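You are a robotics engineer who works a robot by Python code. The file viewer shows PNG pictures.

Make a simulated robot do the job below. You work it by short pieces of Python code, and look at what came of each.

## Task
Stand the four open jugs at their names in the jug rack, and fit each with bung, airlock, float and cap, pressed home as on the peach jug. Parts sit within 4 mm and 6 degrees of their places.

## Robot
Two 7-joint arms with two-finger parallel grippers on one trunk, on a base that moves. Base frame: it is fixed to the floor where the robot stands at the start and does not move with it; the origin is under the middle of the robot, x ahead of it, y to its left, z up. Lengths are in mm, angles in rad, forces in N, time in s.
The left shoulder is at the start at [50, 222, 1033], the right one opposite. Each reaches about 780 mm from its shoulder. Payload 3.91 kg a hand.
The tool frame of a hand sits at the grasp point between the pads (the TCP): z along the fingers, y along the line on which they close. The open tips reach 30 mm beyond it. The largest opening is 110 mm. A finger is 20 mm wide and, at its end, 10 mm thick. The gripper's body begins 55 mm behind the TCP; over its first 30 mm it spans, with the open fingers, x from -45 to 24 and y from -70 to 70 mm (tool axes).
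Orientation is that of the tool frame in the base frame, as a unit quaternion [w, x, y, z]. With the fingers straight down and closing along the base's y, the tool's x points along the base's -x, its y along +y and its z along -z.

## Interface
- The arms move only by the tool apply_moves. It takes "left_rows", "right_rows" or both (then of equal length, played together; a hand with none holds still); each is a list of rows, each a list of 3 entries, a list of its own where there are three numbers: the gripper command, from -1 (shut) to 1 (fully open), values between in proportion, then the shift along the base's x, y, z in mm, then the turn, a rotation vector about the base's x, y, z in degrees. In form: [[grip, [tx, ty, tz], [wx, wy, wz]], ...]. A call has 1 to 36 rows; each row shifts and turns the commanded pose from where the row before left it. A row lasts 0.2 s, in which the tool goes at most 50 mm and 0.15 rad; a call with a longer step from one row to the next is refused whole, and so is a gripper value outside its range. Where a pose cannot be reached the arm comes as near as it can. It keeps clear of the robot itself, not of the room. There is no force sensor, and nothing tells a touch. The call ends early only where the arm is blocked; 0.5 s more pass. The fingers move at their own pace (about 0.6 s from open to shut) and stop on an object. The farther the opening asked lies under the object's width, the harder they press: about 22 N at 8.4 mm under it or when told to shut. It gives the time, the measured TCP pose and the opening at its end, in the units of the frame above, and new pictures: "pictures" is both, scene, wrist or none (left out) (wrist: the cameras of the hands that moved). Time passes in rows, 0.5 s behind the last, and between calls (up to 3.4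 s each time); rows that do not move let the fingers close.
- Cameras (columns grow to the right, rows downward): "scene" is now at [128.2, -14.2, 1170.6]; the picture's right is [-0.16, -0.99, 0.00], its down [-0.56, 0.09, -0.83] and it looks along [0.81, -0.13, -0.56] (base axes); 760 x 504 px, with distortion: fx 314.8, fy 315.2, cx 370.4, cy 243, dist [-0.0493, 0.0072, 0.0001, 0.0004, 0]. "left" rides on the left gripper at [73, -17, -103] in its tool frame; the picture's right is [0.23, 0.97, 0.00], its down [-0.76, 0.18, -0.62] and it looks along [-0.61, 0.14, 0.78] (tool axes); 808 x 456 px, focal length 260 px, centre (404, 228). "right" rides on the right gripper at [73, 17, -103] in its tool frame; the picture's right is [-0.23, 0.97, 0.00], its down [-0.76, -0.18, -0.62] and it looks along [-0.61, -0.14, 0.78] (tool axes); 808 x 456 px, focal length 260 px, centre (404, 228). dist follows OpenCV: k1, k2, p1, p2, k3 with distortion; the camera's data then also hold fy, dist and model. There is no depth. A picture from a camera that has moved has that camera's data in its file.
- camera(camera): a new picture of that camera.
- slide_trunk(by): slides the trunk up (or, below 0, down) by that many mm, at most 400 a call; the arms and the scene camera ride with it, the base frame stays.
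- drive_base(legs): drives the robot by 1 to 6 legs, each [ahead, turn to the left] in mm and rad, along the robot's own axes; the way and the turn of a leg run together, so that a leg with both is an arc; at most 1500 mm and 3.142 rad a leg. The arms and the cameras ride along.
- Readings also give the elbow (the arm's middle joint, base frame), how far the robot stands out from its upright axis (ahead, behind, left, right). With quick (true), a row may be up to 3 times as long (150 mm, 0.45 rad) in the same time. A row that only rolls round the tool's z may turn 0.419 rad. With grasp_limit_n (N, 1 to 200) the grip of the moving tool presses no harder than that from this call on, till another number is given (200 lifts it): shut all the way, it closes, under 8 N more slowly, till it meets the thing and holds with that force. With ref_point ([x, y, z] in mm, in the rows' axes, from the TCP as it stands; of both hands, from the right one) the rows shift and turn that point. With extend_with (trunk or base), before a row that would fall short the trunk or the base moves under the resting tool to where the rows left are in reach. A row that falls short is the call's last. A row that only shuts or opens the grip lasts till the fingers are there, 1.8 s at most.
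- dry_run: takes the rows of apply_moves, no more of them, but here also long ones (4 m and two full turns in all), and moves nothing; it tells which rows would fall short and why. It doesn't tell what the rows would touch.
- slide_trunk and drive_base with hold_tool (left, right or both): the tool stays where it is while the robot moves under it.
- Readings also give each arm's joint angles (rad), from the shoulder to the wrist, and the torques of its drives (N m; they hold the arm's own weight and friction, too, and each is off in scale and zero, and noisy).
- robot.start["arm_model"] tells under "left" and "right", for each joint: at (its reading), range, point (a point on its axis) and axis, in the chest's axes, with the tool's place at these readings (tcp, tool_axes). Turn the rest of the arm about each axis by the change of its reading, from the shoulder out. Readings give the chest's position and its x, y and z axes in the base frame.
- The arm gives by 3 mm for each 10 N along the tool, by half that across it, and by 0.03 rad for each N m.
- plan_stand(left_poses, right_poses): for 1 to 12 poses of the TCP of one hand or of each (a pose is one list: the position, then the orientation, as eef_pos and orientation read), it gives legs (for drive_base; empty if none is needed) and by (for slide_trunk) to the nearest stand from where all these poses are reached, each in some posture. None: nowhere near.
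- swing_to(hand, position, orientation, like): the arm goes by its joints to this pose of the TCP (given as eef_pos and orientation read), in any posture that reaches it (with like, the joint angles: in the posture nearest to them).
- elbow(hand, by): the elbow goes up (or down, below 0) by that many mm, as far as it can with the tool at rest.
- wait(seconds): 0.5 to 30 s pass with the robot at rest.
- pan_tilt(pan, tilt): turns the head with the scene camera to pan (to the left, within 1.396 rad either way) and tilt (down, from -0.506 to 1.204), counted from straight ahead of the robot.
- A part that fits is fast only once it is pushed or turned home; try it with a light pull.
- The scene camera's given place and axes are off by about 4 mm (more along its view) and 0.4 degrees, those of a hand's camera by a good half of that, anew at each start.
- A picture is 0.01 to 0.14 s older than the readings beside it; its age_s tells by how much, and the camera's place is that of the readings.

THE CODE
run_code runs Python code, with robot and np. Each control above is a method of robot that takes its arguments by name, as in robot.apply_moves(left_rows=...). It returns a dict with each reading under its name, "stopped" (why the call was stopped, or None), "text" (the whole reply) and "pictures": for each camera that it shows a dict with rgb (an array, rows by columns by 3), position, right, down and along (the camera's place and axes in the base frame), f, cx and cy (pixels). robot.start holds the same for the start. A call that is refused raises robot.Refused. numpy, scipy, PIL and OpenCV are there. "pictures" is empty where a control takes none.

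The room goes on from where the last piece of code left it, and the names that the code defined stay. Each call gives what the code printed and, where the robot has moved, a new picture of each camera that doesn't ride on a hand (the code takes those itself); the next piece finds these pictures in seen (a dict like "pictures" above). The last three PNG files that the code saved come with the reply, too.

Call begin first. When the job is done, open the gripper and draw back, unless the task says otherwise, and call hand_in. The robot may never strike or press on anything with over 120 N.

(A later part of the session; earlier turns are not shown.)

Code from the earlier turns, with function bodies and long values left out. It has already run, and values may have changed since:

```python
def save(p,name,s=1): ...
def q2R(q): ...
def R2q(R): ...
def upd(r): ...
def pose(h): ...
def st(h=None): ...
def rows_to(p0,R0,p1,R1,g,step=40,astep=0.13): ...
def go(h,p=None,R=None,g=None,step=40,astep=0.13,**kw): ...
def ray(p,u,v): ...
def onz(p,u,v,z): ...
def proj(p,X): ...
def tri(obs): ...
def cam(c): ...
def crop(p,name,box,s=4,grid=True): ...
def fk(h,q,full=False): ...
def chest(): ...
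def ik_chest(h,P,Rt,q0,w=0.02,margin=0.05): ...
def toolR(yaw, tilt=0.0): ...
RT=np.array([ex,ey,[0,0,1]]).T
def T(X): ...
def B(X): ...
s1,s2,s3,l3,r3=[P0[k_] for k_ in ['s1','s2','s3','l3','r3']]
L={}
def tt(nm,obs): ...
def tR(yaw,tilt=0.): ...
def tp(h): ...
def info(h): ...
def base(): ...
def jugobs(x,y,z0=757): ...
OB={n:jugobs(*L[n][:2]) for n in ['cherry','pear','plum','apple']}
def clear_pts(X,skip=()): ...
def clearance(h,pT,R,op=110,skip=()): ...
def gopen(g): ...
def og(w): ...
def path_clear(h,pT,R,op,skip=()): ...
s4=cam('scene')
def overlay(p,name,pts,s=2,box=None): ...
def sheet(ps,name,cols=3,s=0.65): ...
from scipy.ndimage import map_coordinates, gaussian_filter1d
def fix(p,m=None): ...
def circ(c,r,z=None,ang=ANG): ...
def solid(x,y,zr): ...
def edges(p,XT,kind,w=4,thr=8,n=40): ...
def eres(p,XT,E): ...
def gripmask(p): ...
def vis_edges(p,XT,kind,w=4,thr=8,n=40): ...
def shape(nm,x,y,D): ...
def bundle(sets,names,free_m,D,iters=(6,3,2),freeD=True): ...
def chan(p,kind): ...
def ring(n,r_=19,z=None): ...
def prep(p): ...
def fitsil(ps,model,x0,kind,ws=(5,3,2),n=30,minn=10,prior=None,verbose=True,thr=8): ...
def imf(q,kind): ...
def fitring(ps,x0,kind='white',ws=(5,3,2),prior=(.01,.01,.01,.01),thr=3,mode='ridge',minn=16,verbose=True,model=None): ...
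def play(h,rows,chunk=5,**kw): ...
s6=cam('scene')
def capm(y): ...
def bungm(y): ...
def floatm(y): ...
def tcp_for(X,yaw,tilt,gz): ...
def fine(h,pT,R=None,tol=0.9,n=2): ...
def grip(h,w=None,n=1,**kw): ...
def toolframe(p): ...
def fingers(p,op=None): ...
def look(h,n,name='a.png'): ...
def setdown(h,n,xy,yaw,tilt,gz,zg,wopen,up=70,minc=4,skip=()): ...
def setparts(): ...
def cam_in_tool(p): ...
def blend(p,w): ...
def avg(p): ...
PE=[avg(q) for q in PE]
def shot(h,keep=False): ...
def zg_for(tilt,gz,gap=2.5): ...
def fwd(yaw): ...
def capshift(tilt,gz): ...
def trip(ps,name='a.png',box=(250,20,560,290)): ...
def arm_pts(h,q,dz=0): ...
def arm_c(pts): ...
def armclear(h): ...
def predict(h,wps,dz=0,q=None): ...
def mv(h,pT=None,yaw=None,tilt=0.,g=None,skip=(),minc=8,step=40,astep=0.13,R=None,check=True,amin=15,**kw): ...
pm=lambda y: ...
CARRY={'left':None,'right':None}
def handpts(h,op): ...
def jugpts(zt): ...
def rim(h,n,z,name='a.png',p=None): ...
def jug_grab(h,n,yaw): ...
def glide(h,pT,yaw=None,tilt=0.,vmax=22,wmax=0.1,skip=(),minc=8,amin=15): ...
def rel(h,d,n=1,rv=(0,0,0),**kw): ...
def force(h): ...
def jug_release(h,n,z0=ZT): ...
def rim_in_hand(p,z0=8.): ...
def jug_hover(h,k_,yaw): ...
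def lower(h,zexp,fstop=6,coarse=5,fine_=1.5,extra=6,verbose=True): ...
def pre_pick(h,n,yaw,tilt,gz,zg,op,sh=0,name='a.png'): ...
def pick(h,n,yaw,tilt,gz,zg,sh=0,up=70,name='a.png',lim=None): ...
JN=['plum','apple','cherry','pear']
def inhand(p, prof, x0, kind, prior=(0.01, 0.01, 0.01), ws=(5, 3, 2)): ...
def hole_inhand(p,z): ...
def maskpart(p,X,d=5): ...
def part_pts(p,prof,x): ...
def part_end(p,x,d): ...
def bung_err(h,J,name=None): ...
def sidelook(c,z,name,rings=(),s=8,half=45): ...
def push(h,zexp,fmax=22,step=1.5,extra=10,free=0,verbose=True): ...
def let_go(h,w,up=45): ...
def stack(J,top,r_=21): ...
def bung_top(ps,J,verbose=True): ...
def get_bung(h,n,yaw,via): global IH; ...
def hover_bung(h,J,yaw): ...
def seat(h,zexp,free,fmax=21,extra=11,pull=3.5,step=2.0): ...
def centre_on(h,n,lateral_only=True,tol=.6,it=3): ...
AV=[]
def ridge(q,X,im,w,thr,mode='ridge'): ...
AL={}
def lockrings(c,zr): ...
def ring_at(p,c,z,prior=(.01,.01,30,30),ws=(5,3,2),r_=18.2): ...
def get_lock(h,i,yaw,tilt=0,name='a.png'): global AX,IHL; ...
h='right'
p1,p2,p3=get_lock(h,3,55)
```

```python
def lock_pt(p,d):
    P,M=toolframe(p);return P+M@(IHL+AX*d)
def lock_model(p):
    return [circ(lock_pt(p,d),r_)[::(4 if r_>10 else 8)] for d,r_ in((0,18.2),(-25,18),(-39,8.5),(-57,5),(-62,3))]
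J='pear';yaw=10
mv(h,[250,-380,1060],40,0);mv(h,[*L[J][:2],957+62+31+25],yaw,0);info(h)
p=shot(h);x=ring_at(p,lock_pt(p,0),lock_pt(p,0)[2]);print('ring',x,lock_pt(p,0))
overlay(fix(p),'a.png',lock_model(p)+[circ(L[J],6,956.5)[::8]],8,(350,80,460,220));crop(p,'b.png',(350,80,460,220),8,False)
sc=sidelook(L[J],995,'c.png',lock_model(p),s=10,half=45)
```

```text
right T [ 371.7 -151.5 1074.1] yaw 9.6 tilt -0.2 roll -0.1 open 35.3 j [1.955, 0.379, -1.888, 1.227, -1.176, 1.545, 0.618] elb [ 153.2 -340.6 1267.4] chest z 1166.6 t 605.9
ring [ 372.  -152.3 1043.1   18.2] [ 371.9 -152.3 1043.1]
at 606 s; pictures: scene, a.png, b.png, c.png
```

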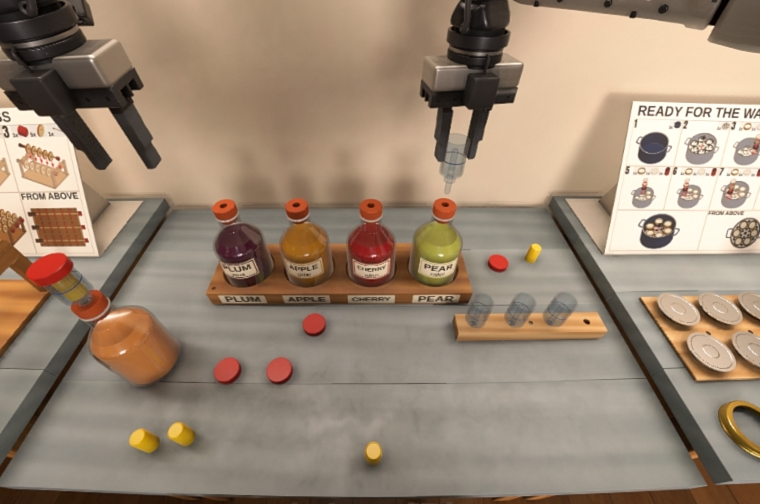

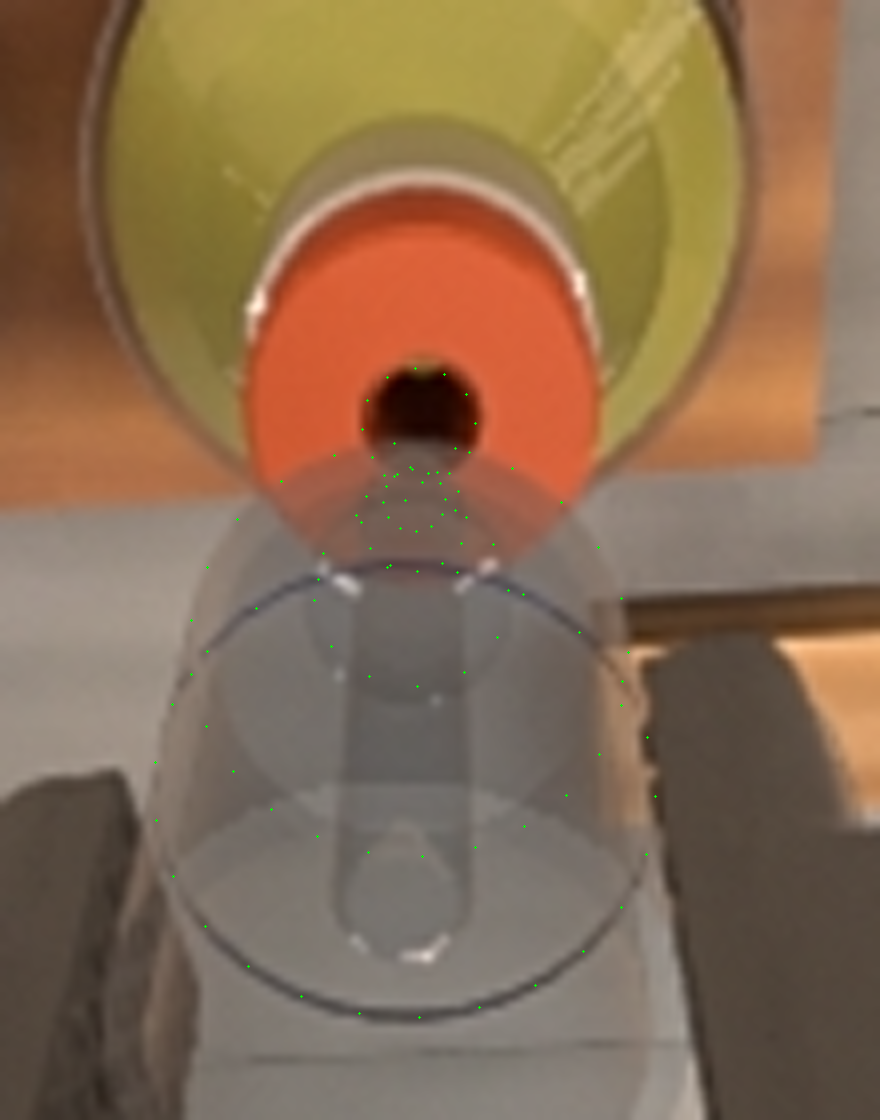

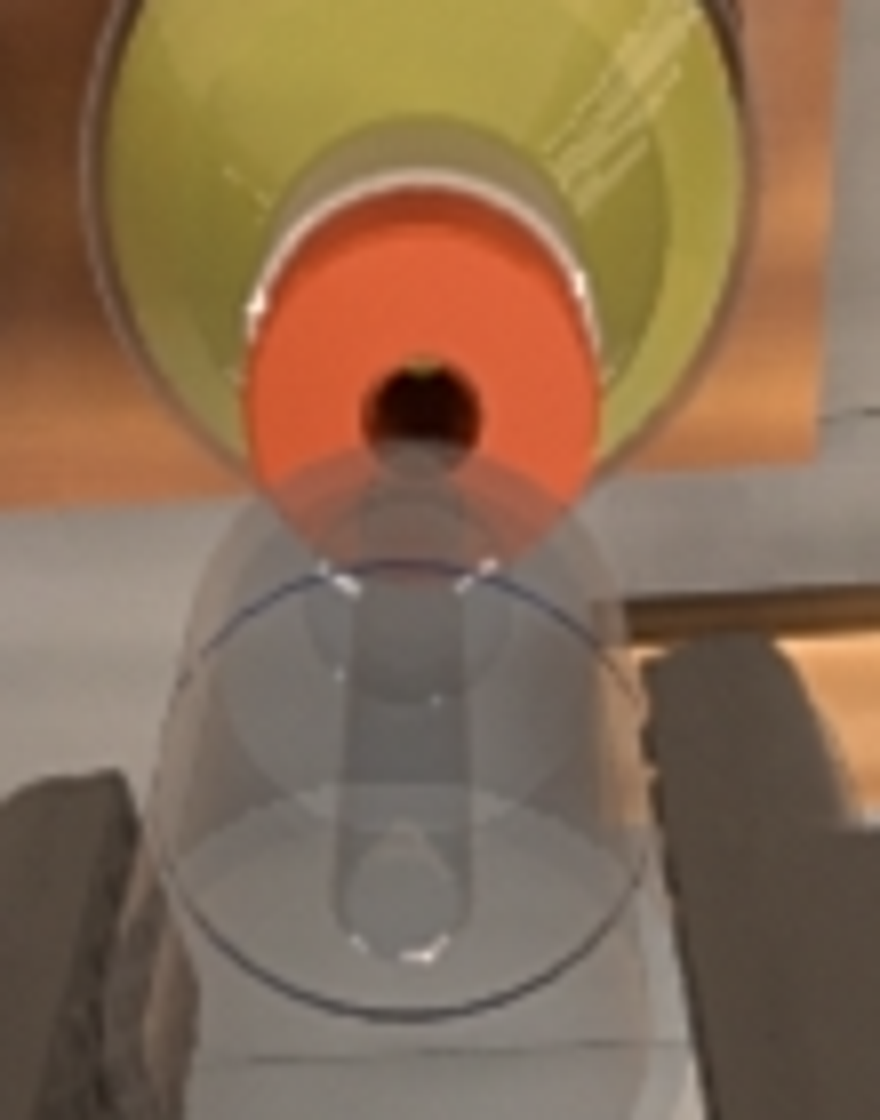

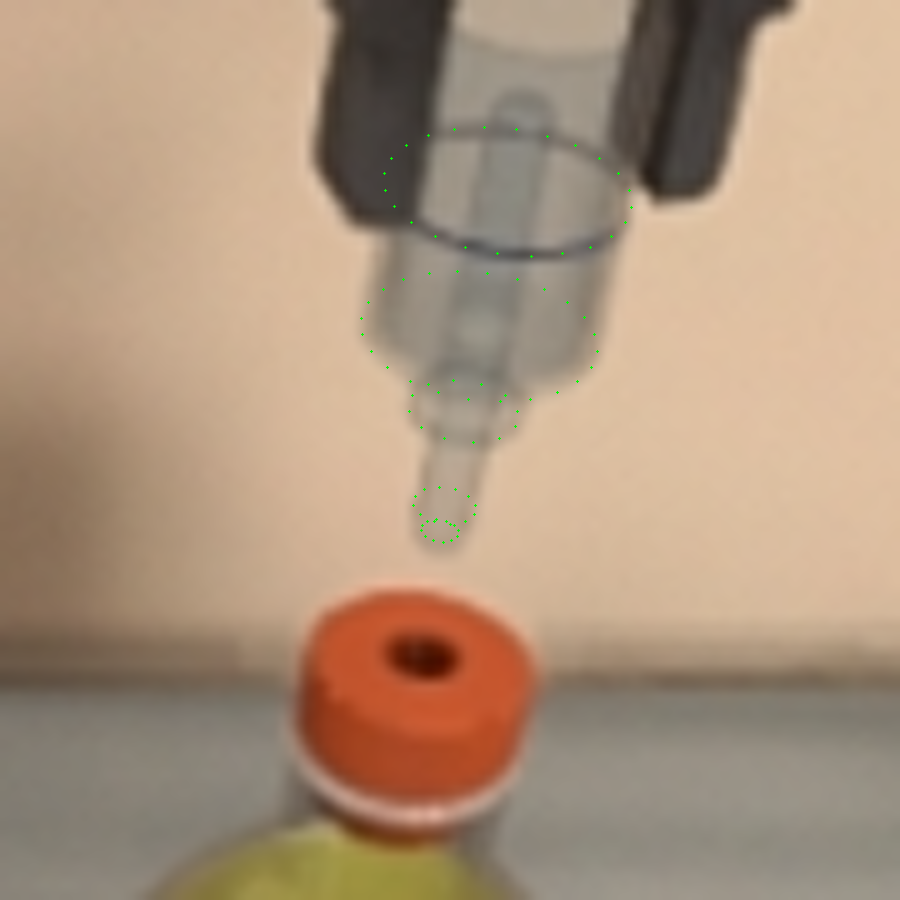

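```python
ZB=956.5
def hole_at(p,c,z=ZB):
    return fitsil([p],lambda y:circ(y,6.05,z),c[:2],'dark',ws=(4,3,2),n=30,verbose=False,thr=5,minn=6)
def lock_err(h,J,name=None):
    p=shot(h);q=maskpart(p,np.vstack([circ(lock_pt(p,d),18) for d in(31,-25)]),3)
    tb=fitsil([q],lambda y:solid(y[0],y[1],[(ZB,18.7),(ZB-16,18.7)]),L[J][:2],'red',ws=(4,3,2),n=80,verbose=False,minn=6)
    try: th=hole_at(p,tb)
    except Exception: th=tb
    b=lock_pt(p,-64);t=(tb+th)/2;e=t-b[:2];print('bung',tb,'hole',th,'tip',b,'e',e.round(2).tolist())
    if name: overlay(fix(p),name,lock_model(p)+[circ(t,6,ZB)[::8]],6,(340,70,470,220))
    return e,b[2]
def hover_lock(h,J):
    e,zb=lock_err(h,J);rel(h,[*e,ZB+16-zb],3)
    e,zb=lock_err(h,J);rel(h,[*(e*.8),ZB+4-zb],3)
    for i in range(4):
        e,zb=lock_err(h,J,'a.png')
        if np.linalg.norm(e)<.7 or i==3: break
        rel(h,[*(e*.7),0])
    sidelook(L[J],975,'b.png',s=10,half=40);return e
e=hover_lock(h,J)
```

```text
bung [ 371.2 -152.8] hole [ 370.8 -152.9] tip [ 371.7 -152.4  979.1] e [-0.66, -0.5]
bung [ 370.4 -153.1] hole [ 369.9 -153.2] tip [ 370.1 -153.   973.5] e [0.07, -0.13]
bung [ 370.3 -152.2] hole [ 370.2 -152.2] tip [ 370.3 -153.1  960.2] e [-0.1, 0.89]
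bung [ 370.7 -152.7] hole [ 370.4 -152.9] tip [ 371.1 -152.9  961.3] e [-0.51, 0.12]
at 608 s; pictures: scene, a.png, b.png
```

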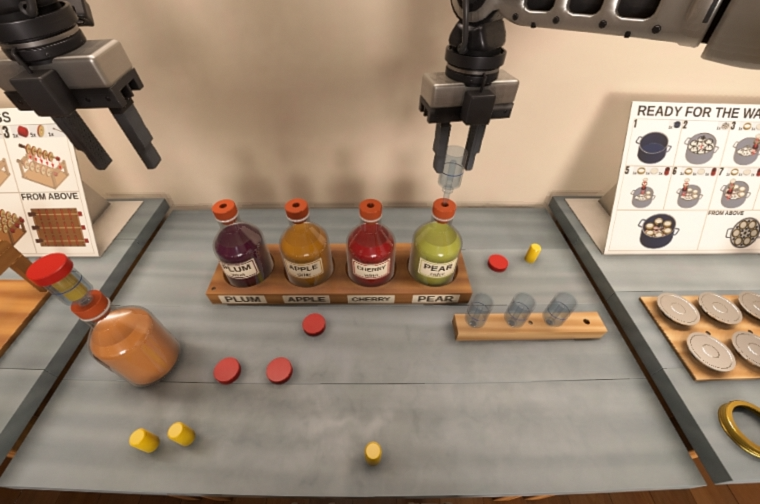

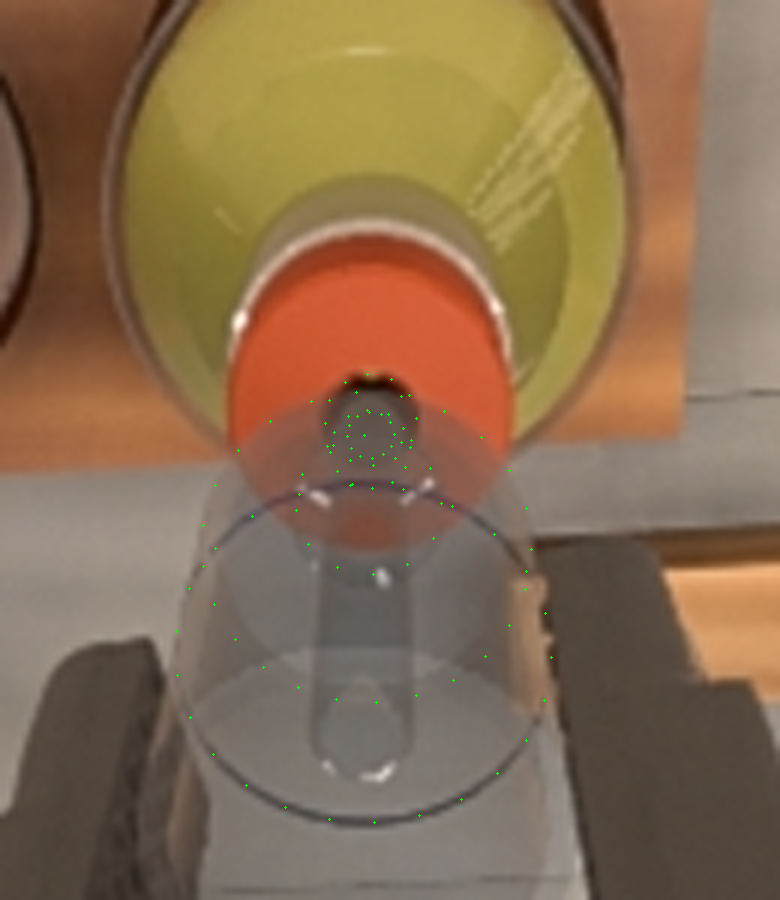

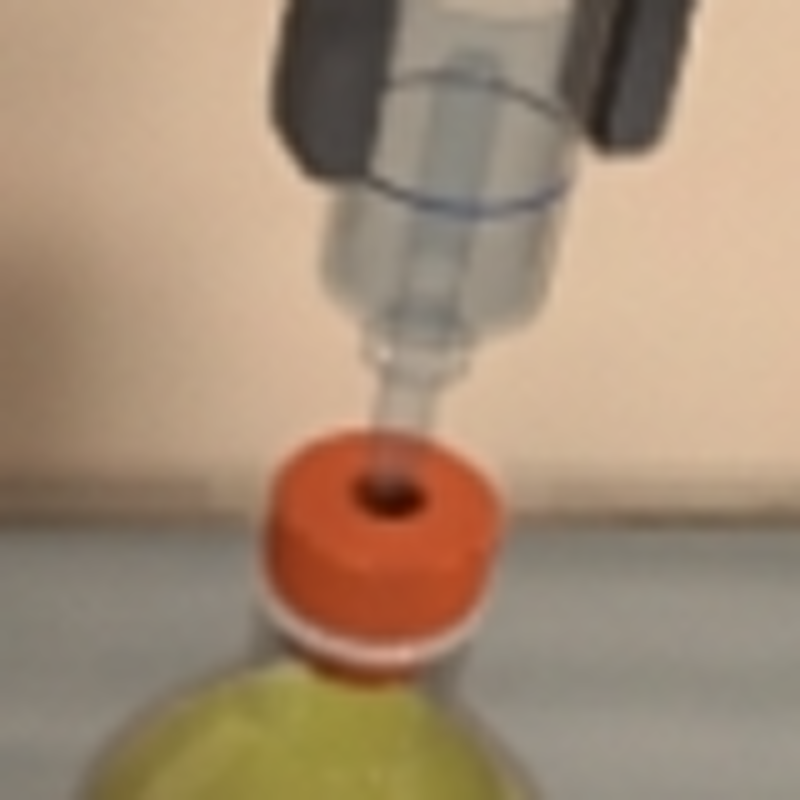

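```python
def zexp_lock(h):
    p=shot(h);return toolframe(p)[0][2]-lock_pt(p,0)[2]+ZB+39
ok=seat(h,zexp_lock(h),3,extra=11.5)
p=shot(h);x=ring_at(p,lock_pt(p,0),lock_pt(p,0)[2]);print('ring',x,lock_pt(p,0))
crop(p,'a.png',(340,70,470,220),6,False);sc=sidelook(L[J],975,'b.png',s=10,half=40)
```

```text
26:27.4/1(-2,-1) 24:25.1/0(-2,-2) 22:22.2/-0(-1,-1) 20:20.0/1(-2,-1) 18:18.9/-1(-1,-1) 16:15.7/0(-1,-1) 14:14.2/-0(-1,-1) 12:13.1/0(1,1) 10:10.7/-1(-1,-1) 8:10.2/-1(1,1) 6:6.3/-1(3,1) 4:5.0/-0(-1,-2) 2:4.2/-1(0,-0) 0:1.7/-0(-0,-1) -2:1.6/-4(-0,1) -4:1.7/-7(2,3) -6:0.4/-11(1,2) -8:0.4/-15(3,2) -10:0.4/-17(4,4) -12:0.4/-19(2,2) 0:1.0/1(-2,-0) 4:1.9/6(-0,-1) -11:1.3/-16(3,3) -1:1.3/-2(0,0)
depth vs expected 0.4 fast True
ring [ 371.5 -151.6  997.    18.2] [ 371.7 -151.6  997. ]
at 622 s; pictures: scene, a.png, b.png
```

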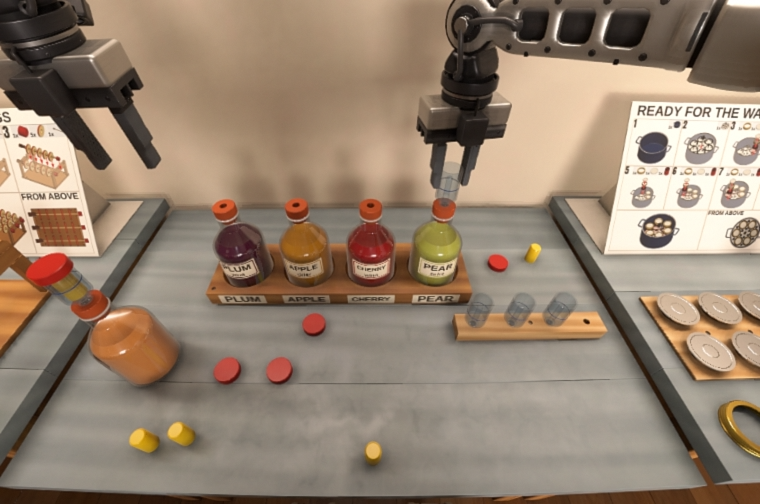

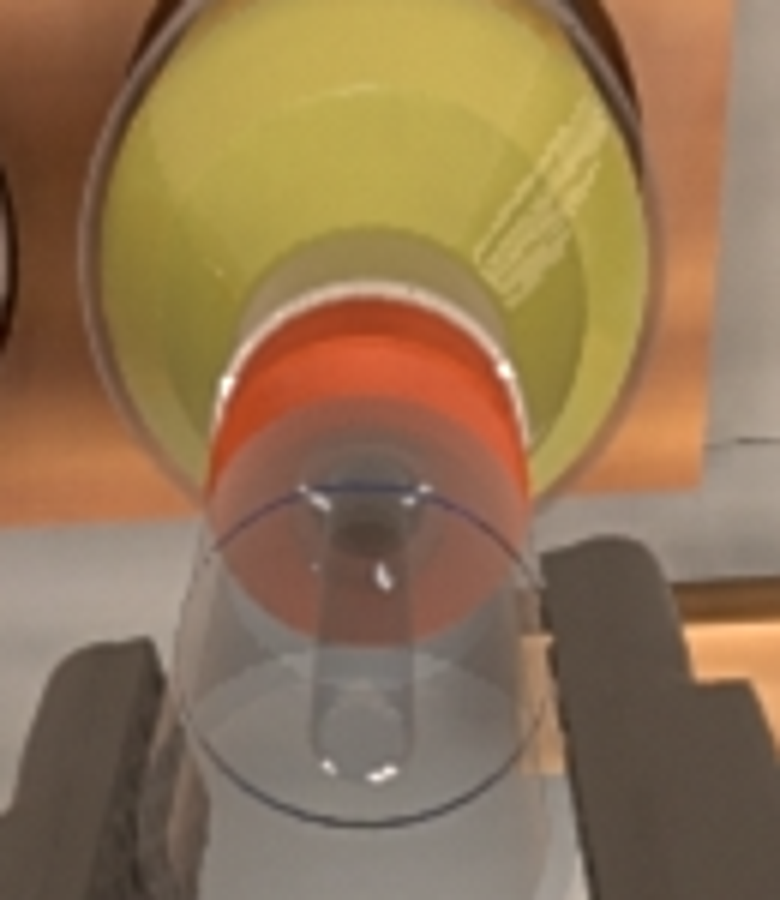

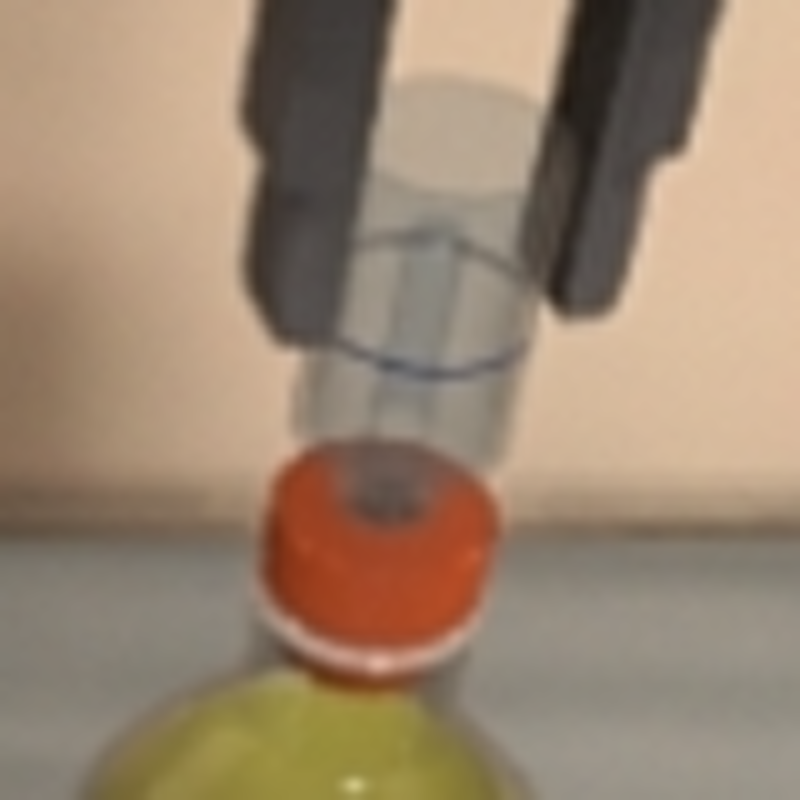

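```python
let_go(h,54,50);stack(J,1030);LT={J:[shot(h)]}
mv(h,[330,-200,1090],20,0);mv(h,[240,-340,1000],55,15)
p1,p2,p3=get_lock(h,2,55,15,'c.png')
J='apple';yaw,tilt=36,15
mv(h,[230,-300,1060],45,tilt);mv(h,[250,0,1085],yaw,tilt)
def to_hover(h,J,yaw,tilt,gap=25):
    M=RT.T@tR(yaw,tilt).as_matrix();tg=np.r_[L[J][:2],ZB+64+gap]-M@IHL
    mv(h,tg,yaw,tilt);fine(h,tg,tR(yaw,tilt),tol=2);info(h);p=shot(h);print('axis',(toolframe(p)[1]@AX).round(3).tolist(),'ring check',ring_at(p,lock_pt(p,0),lock_pt(p,0)[2])[:2]-lock_pt(p,0)[:2])
to_hover(h,J,yaw,tilt)
e=hover_lock(h,J)
```

```text
(np.float64(24.94196090151663), 'lock1')
  centre [-0.31, -0.45, 0.0]
open 35.2
ring in hand [-5.03, 0.23, 31.7] axis [0.2596, 0.0005, -0.9657]
  up [ 243.  -355.   861.2] [-2. -1.  3.]
  up [ 242.8 -355.1  867.1] [-2. -1.  3.]
  up [ 242.9 -353.6  877.5] [ 0. -1.  1.]
  up [ 243.8 -354.8  890.8] [0. 0. 0.]
right T [ 368.8   95.3 1076.3] yaw 36.2 tilt 14.9 roll 0.3 open 35.2 j [1.861, -0.194, -1.719, 0.864, -1.333, 1.365, 0.421] elb [ 165.4 -175.7 1245.3] chest z 1164.2 t 641.6
axis [-0.002, 0.004, 1.0] ring check [0.  0.1]
bung [371.   97.2] hole [371.5  97.3] tip [371.5  96.6 980.6] e [-0.19, 0.62]
bung [370.4  96.5] hole [370.4  96.5] tip [370.4  97.3 973.5] e [-0.0, -0.77]
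bung [371.   96.7] hole [371.   96.7] tip [370.9  96.4 960.5] e [0.07, 0.32]
at 644 s; pictures: scene, c.png, a.png, b.png
```

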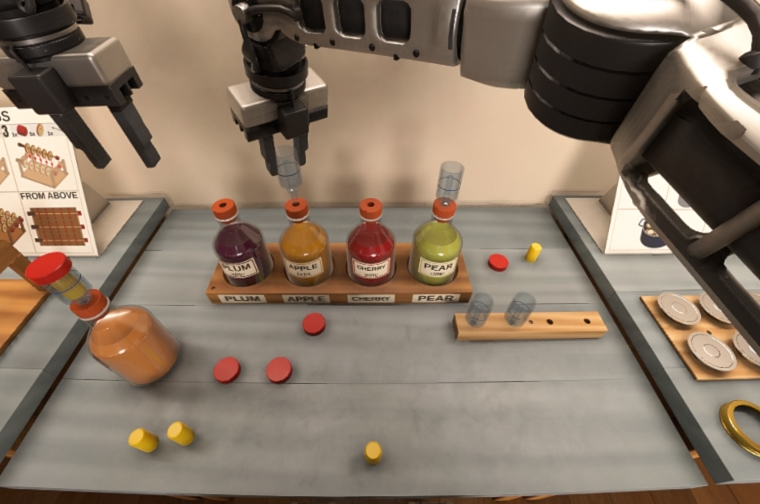

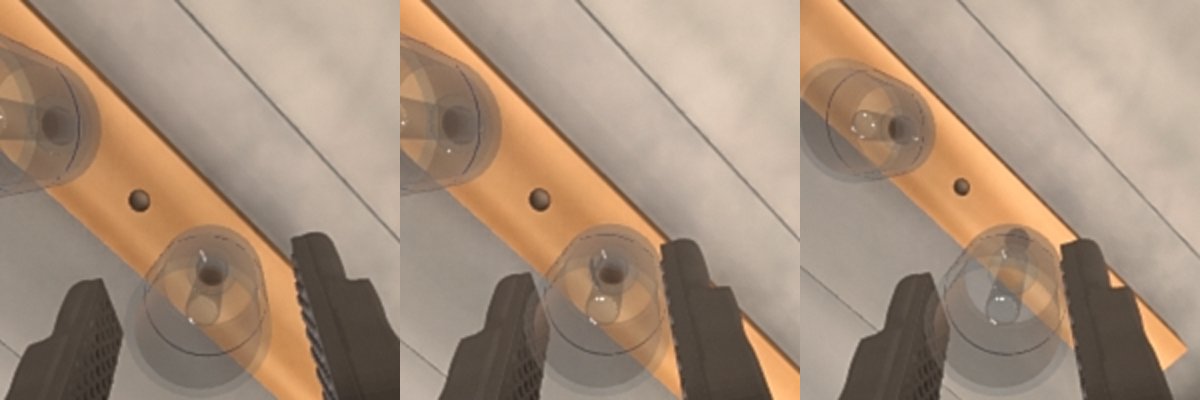

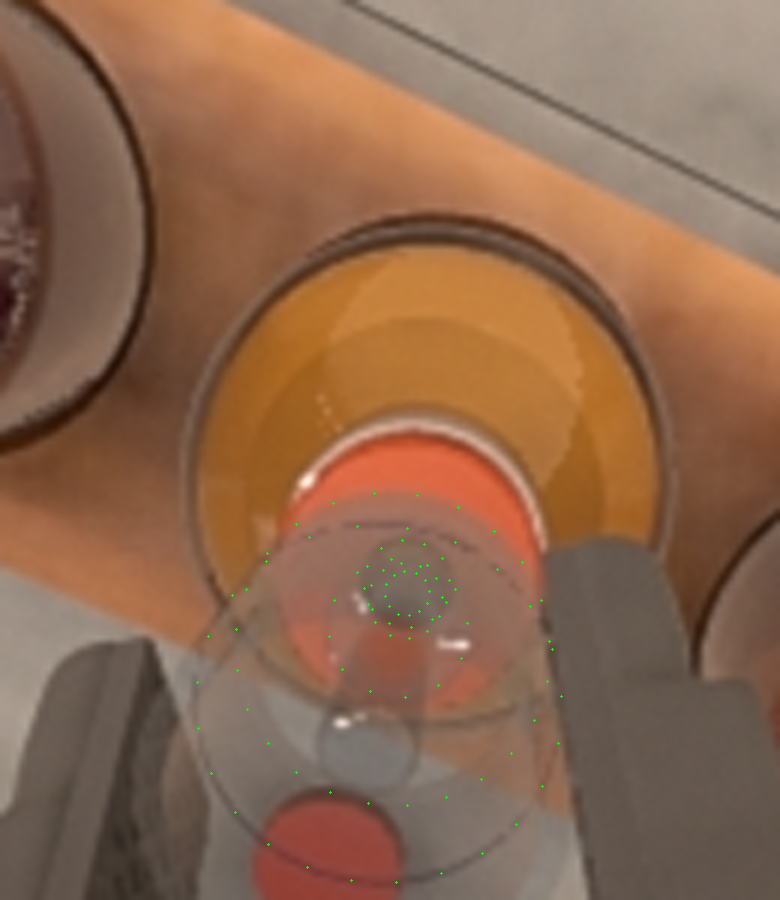

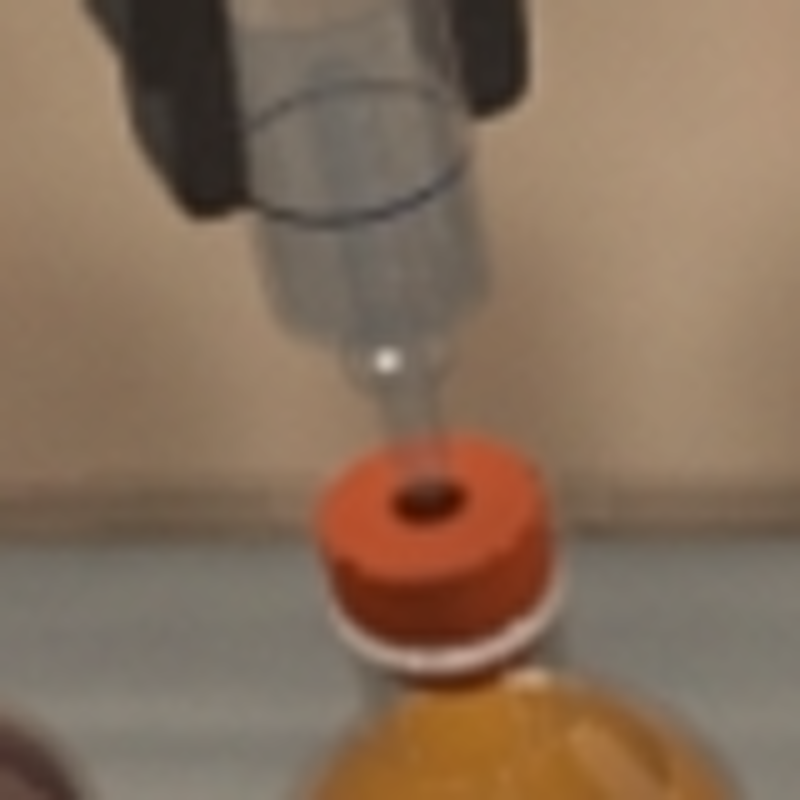

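```python
ok=seat(h,zexp_lock(h),3,extra=11)
sc=sidelook(L[J],975,'c.png',s=10,half=40)
assert ok
let_go(h,54,50);stack(J,1030);LT[J]=[shot(h)]
mv(h,[250,-10,1090],40,10);mv(h,[230,-270,1000],55,0)
p1,p2,p3=get_lock(h,1,55,0,'d.png')
J='cherry';yaw,tilt=15,0
mv(h,[230,-250,1060],40,0);mv(h,[260,-50,1080],yaw,0)
to_hover(h,J,yaw,tilt)
e=hover_lock(h,J)
```

```text
25:26.8/0(-0,-0) 23:23.0/-1(0,-0) 21:20.5/1(-1,-0) 19:19.1/-0(-2,-1) 17:17.2/0(-1,-0) 15:16.1/-0(-0,-1) 13:13.6/-0(-0,-1) 11:12.4/-0(0,1) 9:9.0/-0(-0,0) 7:7.9/0(-0,-1) 5:7.3/-1(-0,0) 3:5.0/-0(0,1) 1:0.4/-0(0,0) -1:0.3/-1(-1,-0) -3:0.3/-6(-1,0) -5:0.3/-9(-1,0) -7:0.3/-13(0,3) -9:0.3/-16(-0,1) -11:0.2/-18(-1,1) 0:0.3/2(-1,2) 4:-0.1/10(-2,-0) -10:0.3/-16(-0,1) -1:0.3/-1(-0,1)
depth vs expected 0.2 fast True
(np.float64(28.644925509440064), 'lock0')
  centre [-0.95, -1.0, 0.0]
  centre [-0.36, -1.42, 0.0]
  centre [-0.1, -0.34, 0.0]
open 35.0
ring in hand [-0.13, 0.07, 32.21] axis [-0.0035, -0.0031, -1.0]
  up [ 245.8 -280.5  862.4] [-0. -0.  1.]
  up [ 245.  -281.   868.9] [ 1. -0. -0.]
  up [ 244.8 -281.9  879.4] [ 1.  1. -1.]
  up [ 243.1 -281.1  892.7] [ 2.  2. -1.]
right T [ 370.7  -27.9 1077.6] yaw 14.9 tilt 0.1 roll -0.0 open 35.0 j [1.89, 0.033, -1.782, 0.953, -1.199, 1.597, 0.63] elb [ 176.6 -237.9 1255.3] chest z 1164.0 t 677.0
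axis [-0.006, 0.001, 1.0] ring check [0. 0.]
bung [369.3 -28. ] hole [369.2 -28.1] tip [370.6 -27.9 981.5] e [-1.3, -0.15]
bung [368.9 -28.4] hole [368.7 -28.5] tip [369.1 -27.8 974.7] e [-0.23, -0.59]
bung [368.5 -28.4] hole [368.4 -28.5] tip [368.7 -28.7 959.2] e [-0.26, 0.23]
at 679 s; pictures: scene, d.png, a.png, b.png
```

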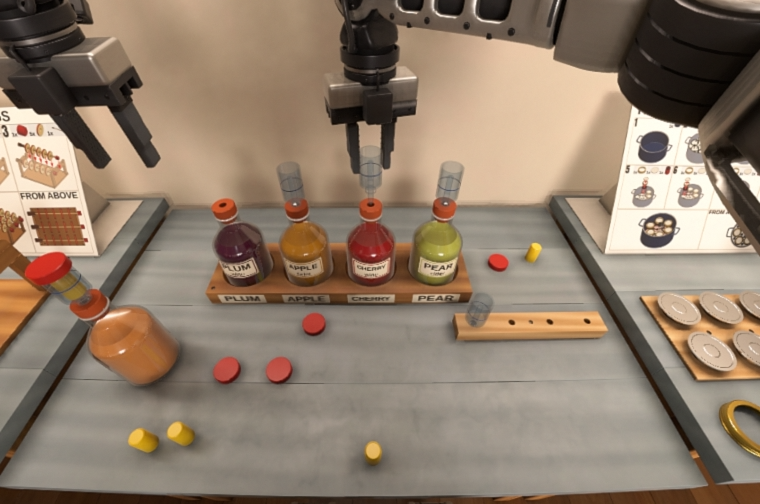

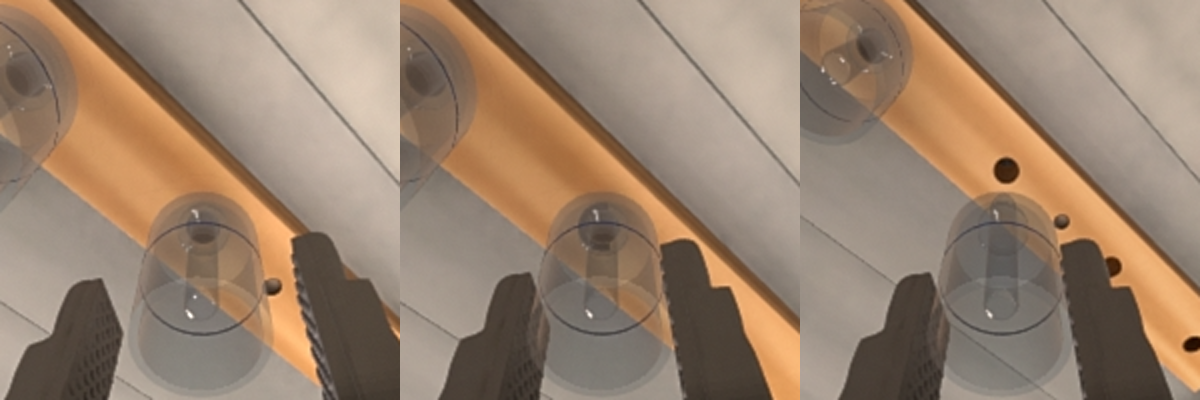

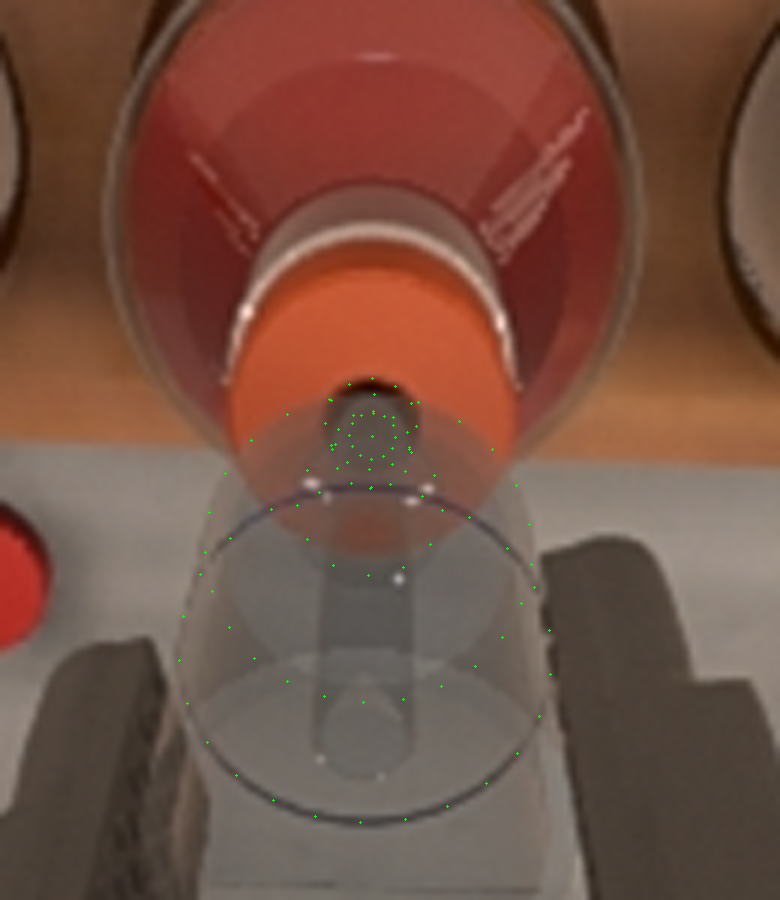

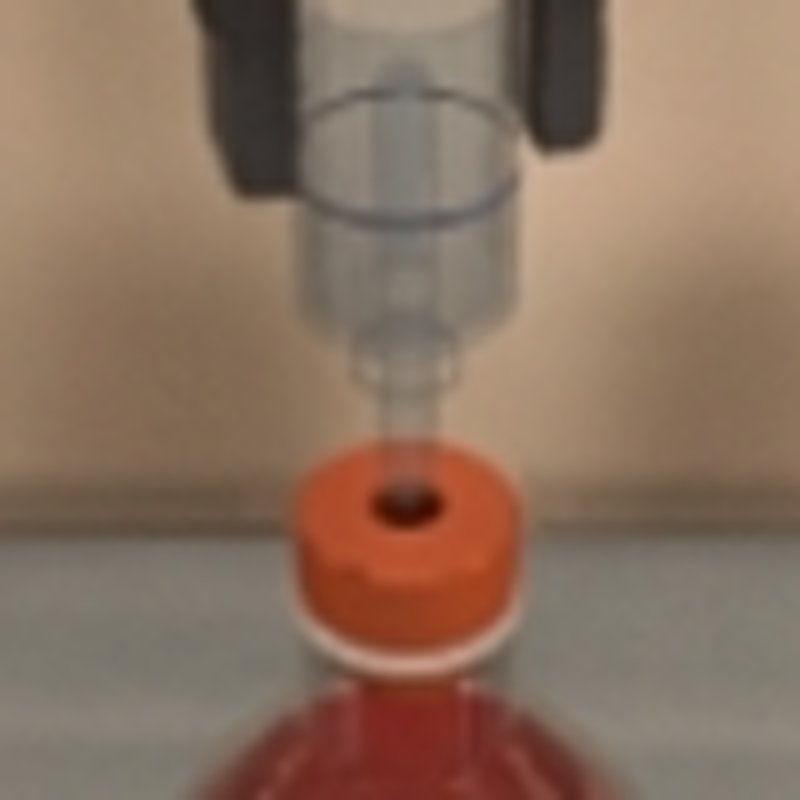

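```python
ok=seat(h,zexp_lock(h),3,extra=11)
assert ok
let_go(h,54,50);stack(J,1030);LT[J]=[shot(h)]
mv(h,[250,-100,1090],15,0);mv(h,[200,-470,1050],0,0);info(h)
h='left'
mv(h,[230,150,1100],-30,0);mv(h,[220,-150,1020],-65,0)
p1,p2,p3=get_lock(h,0,-65,0,'c.png');info(h)
J='plum';yaw,tilt=0,0
mv(h,[220,-150,1020],-60,0);mv(h,[240,200,1080],yaw,0)
to_hover(h,J,yaw,tilt)
e=hover_lock(h,J)
```

```text
24:25.7/-0(1,-0) 22:24.2/-1(0,-0) 20:20.7/-1(1,-0) 18:19.0/-0(1,-0) 16:15.9/-1(1,-0) 14:15.0/-1(2,-0) 12:12.6/-0(0,-1) 10:12.0/-1(1,-0) 8:8.7/-0(1,-0) 6:6.8/-1(1,-1) 4:5.7/1(0,-1) 2:3.1/-1(2,-0) 0:0.8/-1(1,0) -2:0.8/-4(3,2) -4:0.8/-6(3,2) -6:0.8/-8(3,1) -8:0.8/-13(2,2) -10:0.8/-16(1,0) -12:0.7/-20(1,1) 1:0.7/3(-2,-0) 4:1.1/8(1,1) -11:-0.1/-17(3,3) -0:-0.1/2(-1,-2)
depth vs expected 0.7 fast True
right T [ 199.2 -468.5 1050.3] yaw -0.2 tilt 0.2 roll -0.4 open 54.2 j [2.096, 1.506, -1.866, 1.841, -1.471, 1.777, 0.344] elb [ -74.1 -548.7 1177.8] chest z 1164.4 t 698.2
(np.float64(26.762371082715784), 'pear')
  centre [1.37, -0.93, 0.0]
  centre [0.62, -0.05, 0.0]
open 34.9
ring in hand [-0.07, 0.22, 33.23] axis [0.0029, 0.0039, -1.0]
  up [ 246.2 -211.   863.6] [-0.  1.  1.]
  up [ 244.9 -211.1  869.3] [-0.  1.  1.]
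  up [ 245.1 -210.9  881.5] [-0. -0.  1.]
  up [ 243.6 -210.5  895.2] [ 0. -0. -0.]
left T [ 246.1 -211.6  921. ] yaw -65.1 tilt 0.1 roll 0.2 open 34.9 j [1.361, -0.391, -1.485, 0.929, -1.824, 1.581, 0.173] elb [ 151.7   64.5 1113.7] chest z 1166.0 t 712.3
left T [ 371.5  222.2 1079.6] yaw -0.3 tilt 0.1 roll -0.0 open 34.9 j [1.702, 0.682, -1.426, 1.288, -1.536, 1.815, 0.613] elb [ 129.9  366.7 1195.9] chest z 1163.8 t 717.6
axis [0.001, -0.003, 1.0] ring check [0. 0.]
bung [371.1 221. ] hole [371.  220.9] tip [370.9 221.7 982.7] e [0.1, -0.77]
bung [370.6 220.7] hole [370.3 220.5] tip [371.1 219.8 971.6] e [-0.7, 0.83]
bung [370.6 222. ] hole [370.5 221.9] tip [369.8 221.9 960.1] e [0.73, 0.09]
bung [371.8 221.7] hole [371.7 221.7] tip [371.9 221.9 960.7] e [-0.14, -0.17]
at 720 s; pictures: scene, c.png, a.png, b.png
```

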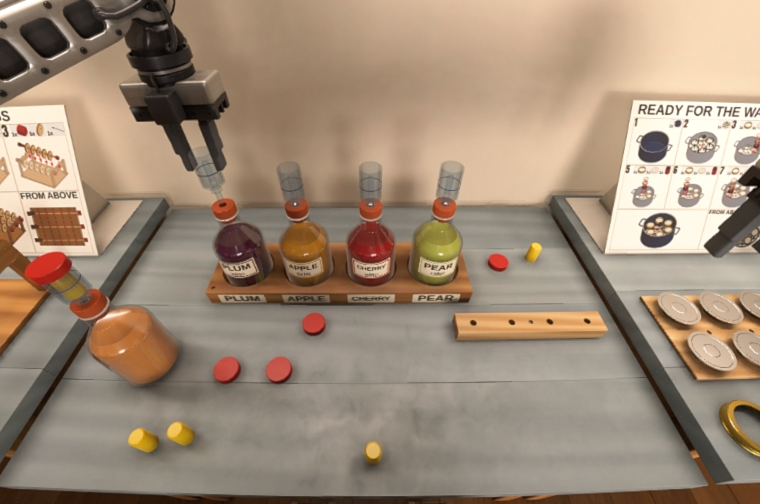

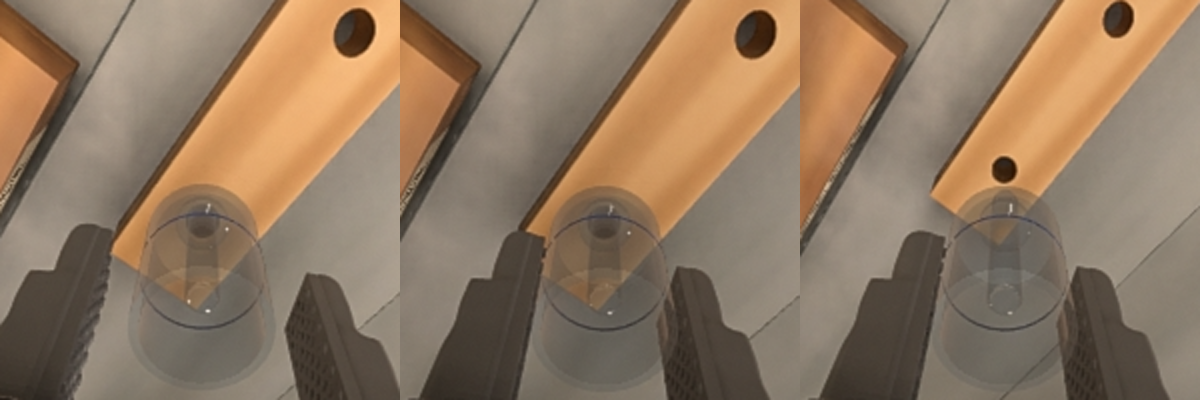

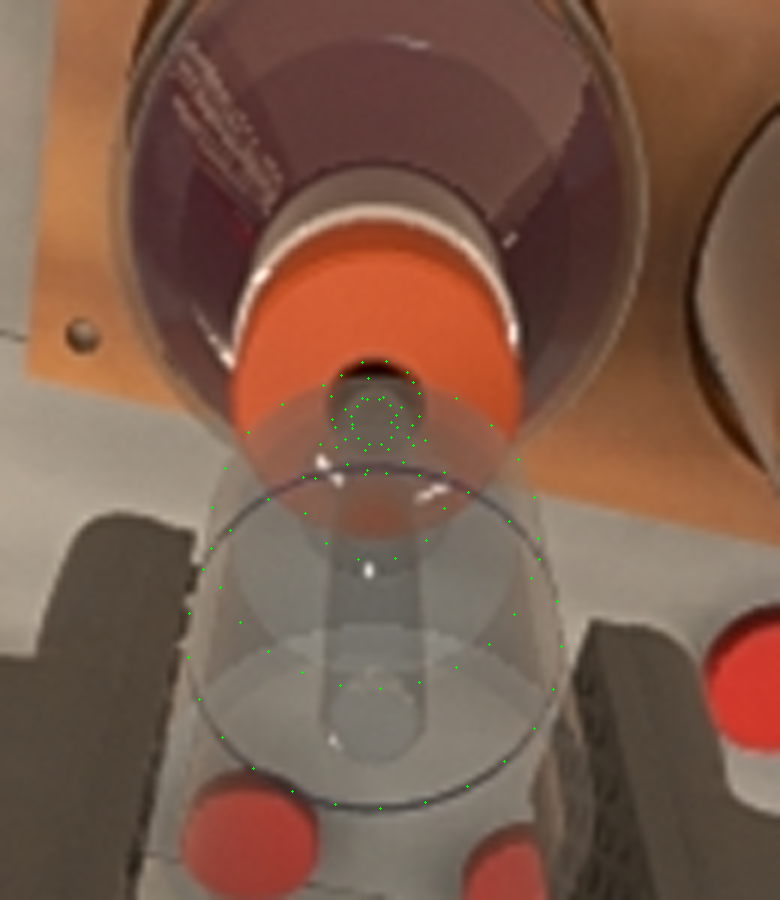

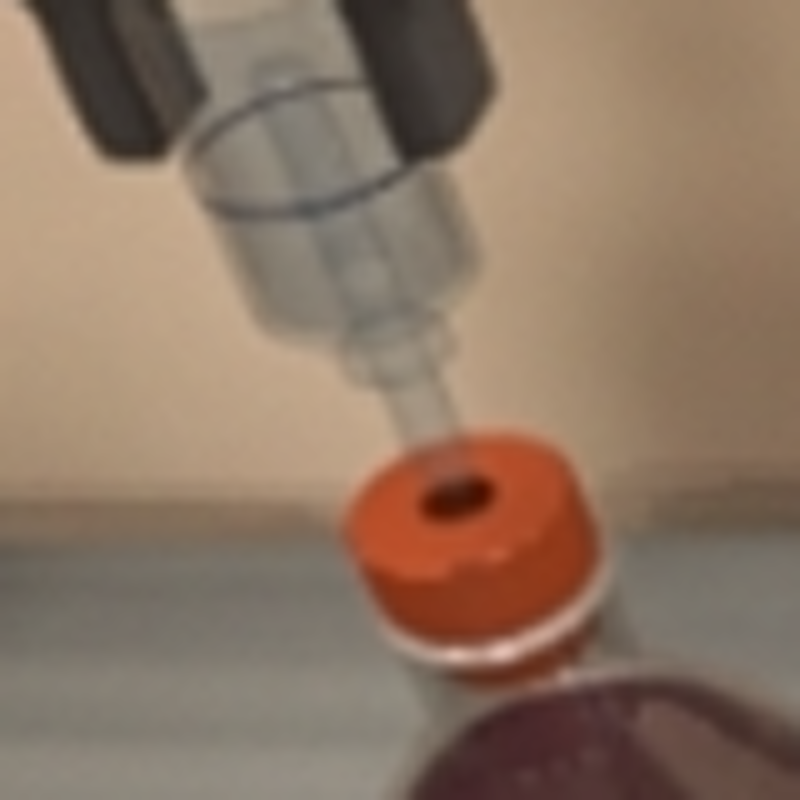

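```python
ok=seat(h,zexp_lock(h),3,extra=11)
assert ok
let_go(h,54,50);stack(J,1030);LT[J]=[shot(h)]
upd(robot.elbow(hand=h,by=80))
LV=[]
for p_,y_ in[((350,160,1085),0),((330,160,1085),-50),((350,30,1085),-10),((320,60,1085),50)]:
    mv('left',p_,y_,0);LV.append(shot('left'))
mv('left',(220,180,1060),0,0)
sl=cam('scene');LV.append(sl)
for J in JN:
    print(J,end=' ');x=fitring(LV+LT[J],[*L[J][:2],996,18.2],'blue',mode='thin',ws=(4,3,2),thr=4,minn=10,prior=(.01,.01,.01,30));AL[J]=x[:3];print('   vs neck',x[:2]-L[J][:2])
print('peach',end=' ');fitring(PE[3:]+[s1,s4,s6,sl],[185.3,352.7,985,18.2],'blue',mode='thin',ws=(3,2,2),thr=4,minn=10,prior=(.01,.01,.01,30))
crop(sl,'a.png',(180,130,500,310),5,False);sheet([q['rgb'][0:290,150:690].astype(np.uint8) for q in LV[:4]],'b.png',2,1.5)
```

```text
25:26.2/0(-1,1) 23:22.6/0(-2,1) 21:23.0/0(-1,1) 19:20.6/0(-2,1) 17:17.5/-1(-0,-0) 15:15.5/0(-1,1) 13:13.5/-0(-1,1) 11:12.4/0(-1,1) 9:8.9/0(-1,1) 7:7.0/-0(-1,1) 5:5.0/0(-1,2) 3:4.9/0(-2,1) 1:1.6/-0(-1,1) -1:1.4/-0(-1,1) -3:1.4/-6(-0,1) -5:1.4/-9(-0,0) -7:1.4/-12(-0,1) -9:1.4/-16(0,-1) -11:1.3/-19(-0,-2) -13:1.3/-20(0,-1) 1:1.4/2(-3,3) 5:6.9/-1(-0,-0) -12:1.3/-21(3,-3) 0:0.6/0(-1,0)
depth vs expected 1.3 fast False
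Traceback (most recent call last):
  File "code80", line 3, in <module>
    assert ok
           ^^
AssertionError
at 734 s; pictures: scene
```

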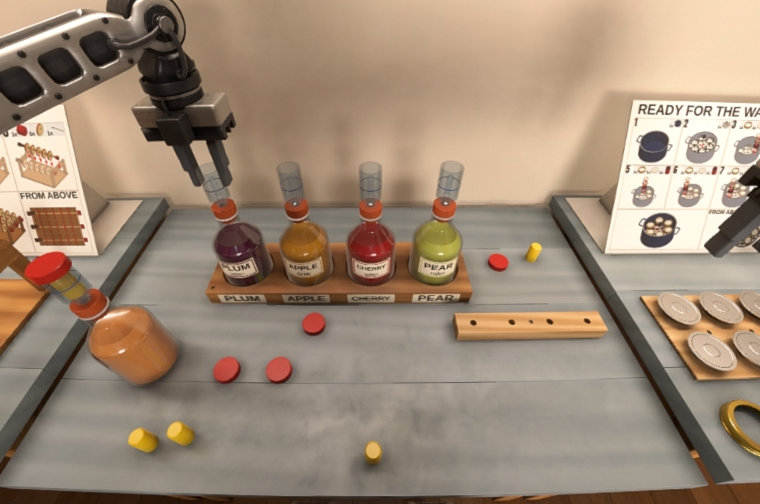

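```python
def tug(h,steps=(1,1,1,0.7),fok=4.):
    z0=tp(h)[2];f0=force(h);c_=0;out=[]
    for dz in steps:
        c_+=dz;x=rel(h,[0,0,dz]);f=force(h)-f0;out.append('%.1f:%.1f/%.1f'%(c_,x[2]-z0,f[2]))
        if f[2]>fok: break
    print(' '.join(out));return c_,x[2]-z0,f[2]
pa=shot(h);c_,dz,f=tug(h);pb=shot(h)
trip([pa,pb],'a.png',(330,70,480,220));sc=sidelook(L[J],975,'b.png',s=10,half=40)
```

```text
1.0:0.0/3.3 2.0:0.0/5.5
at 735 s; pictures: scene, a.png, b.png
```

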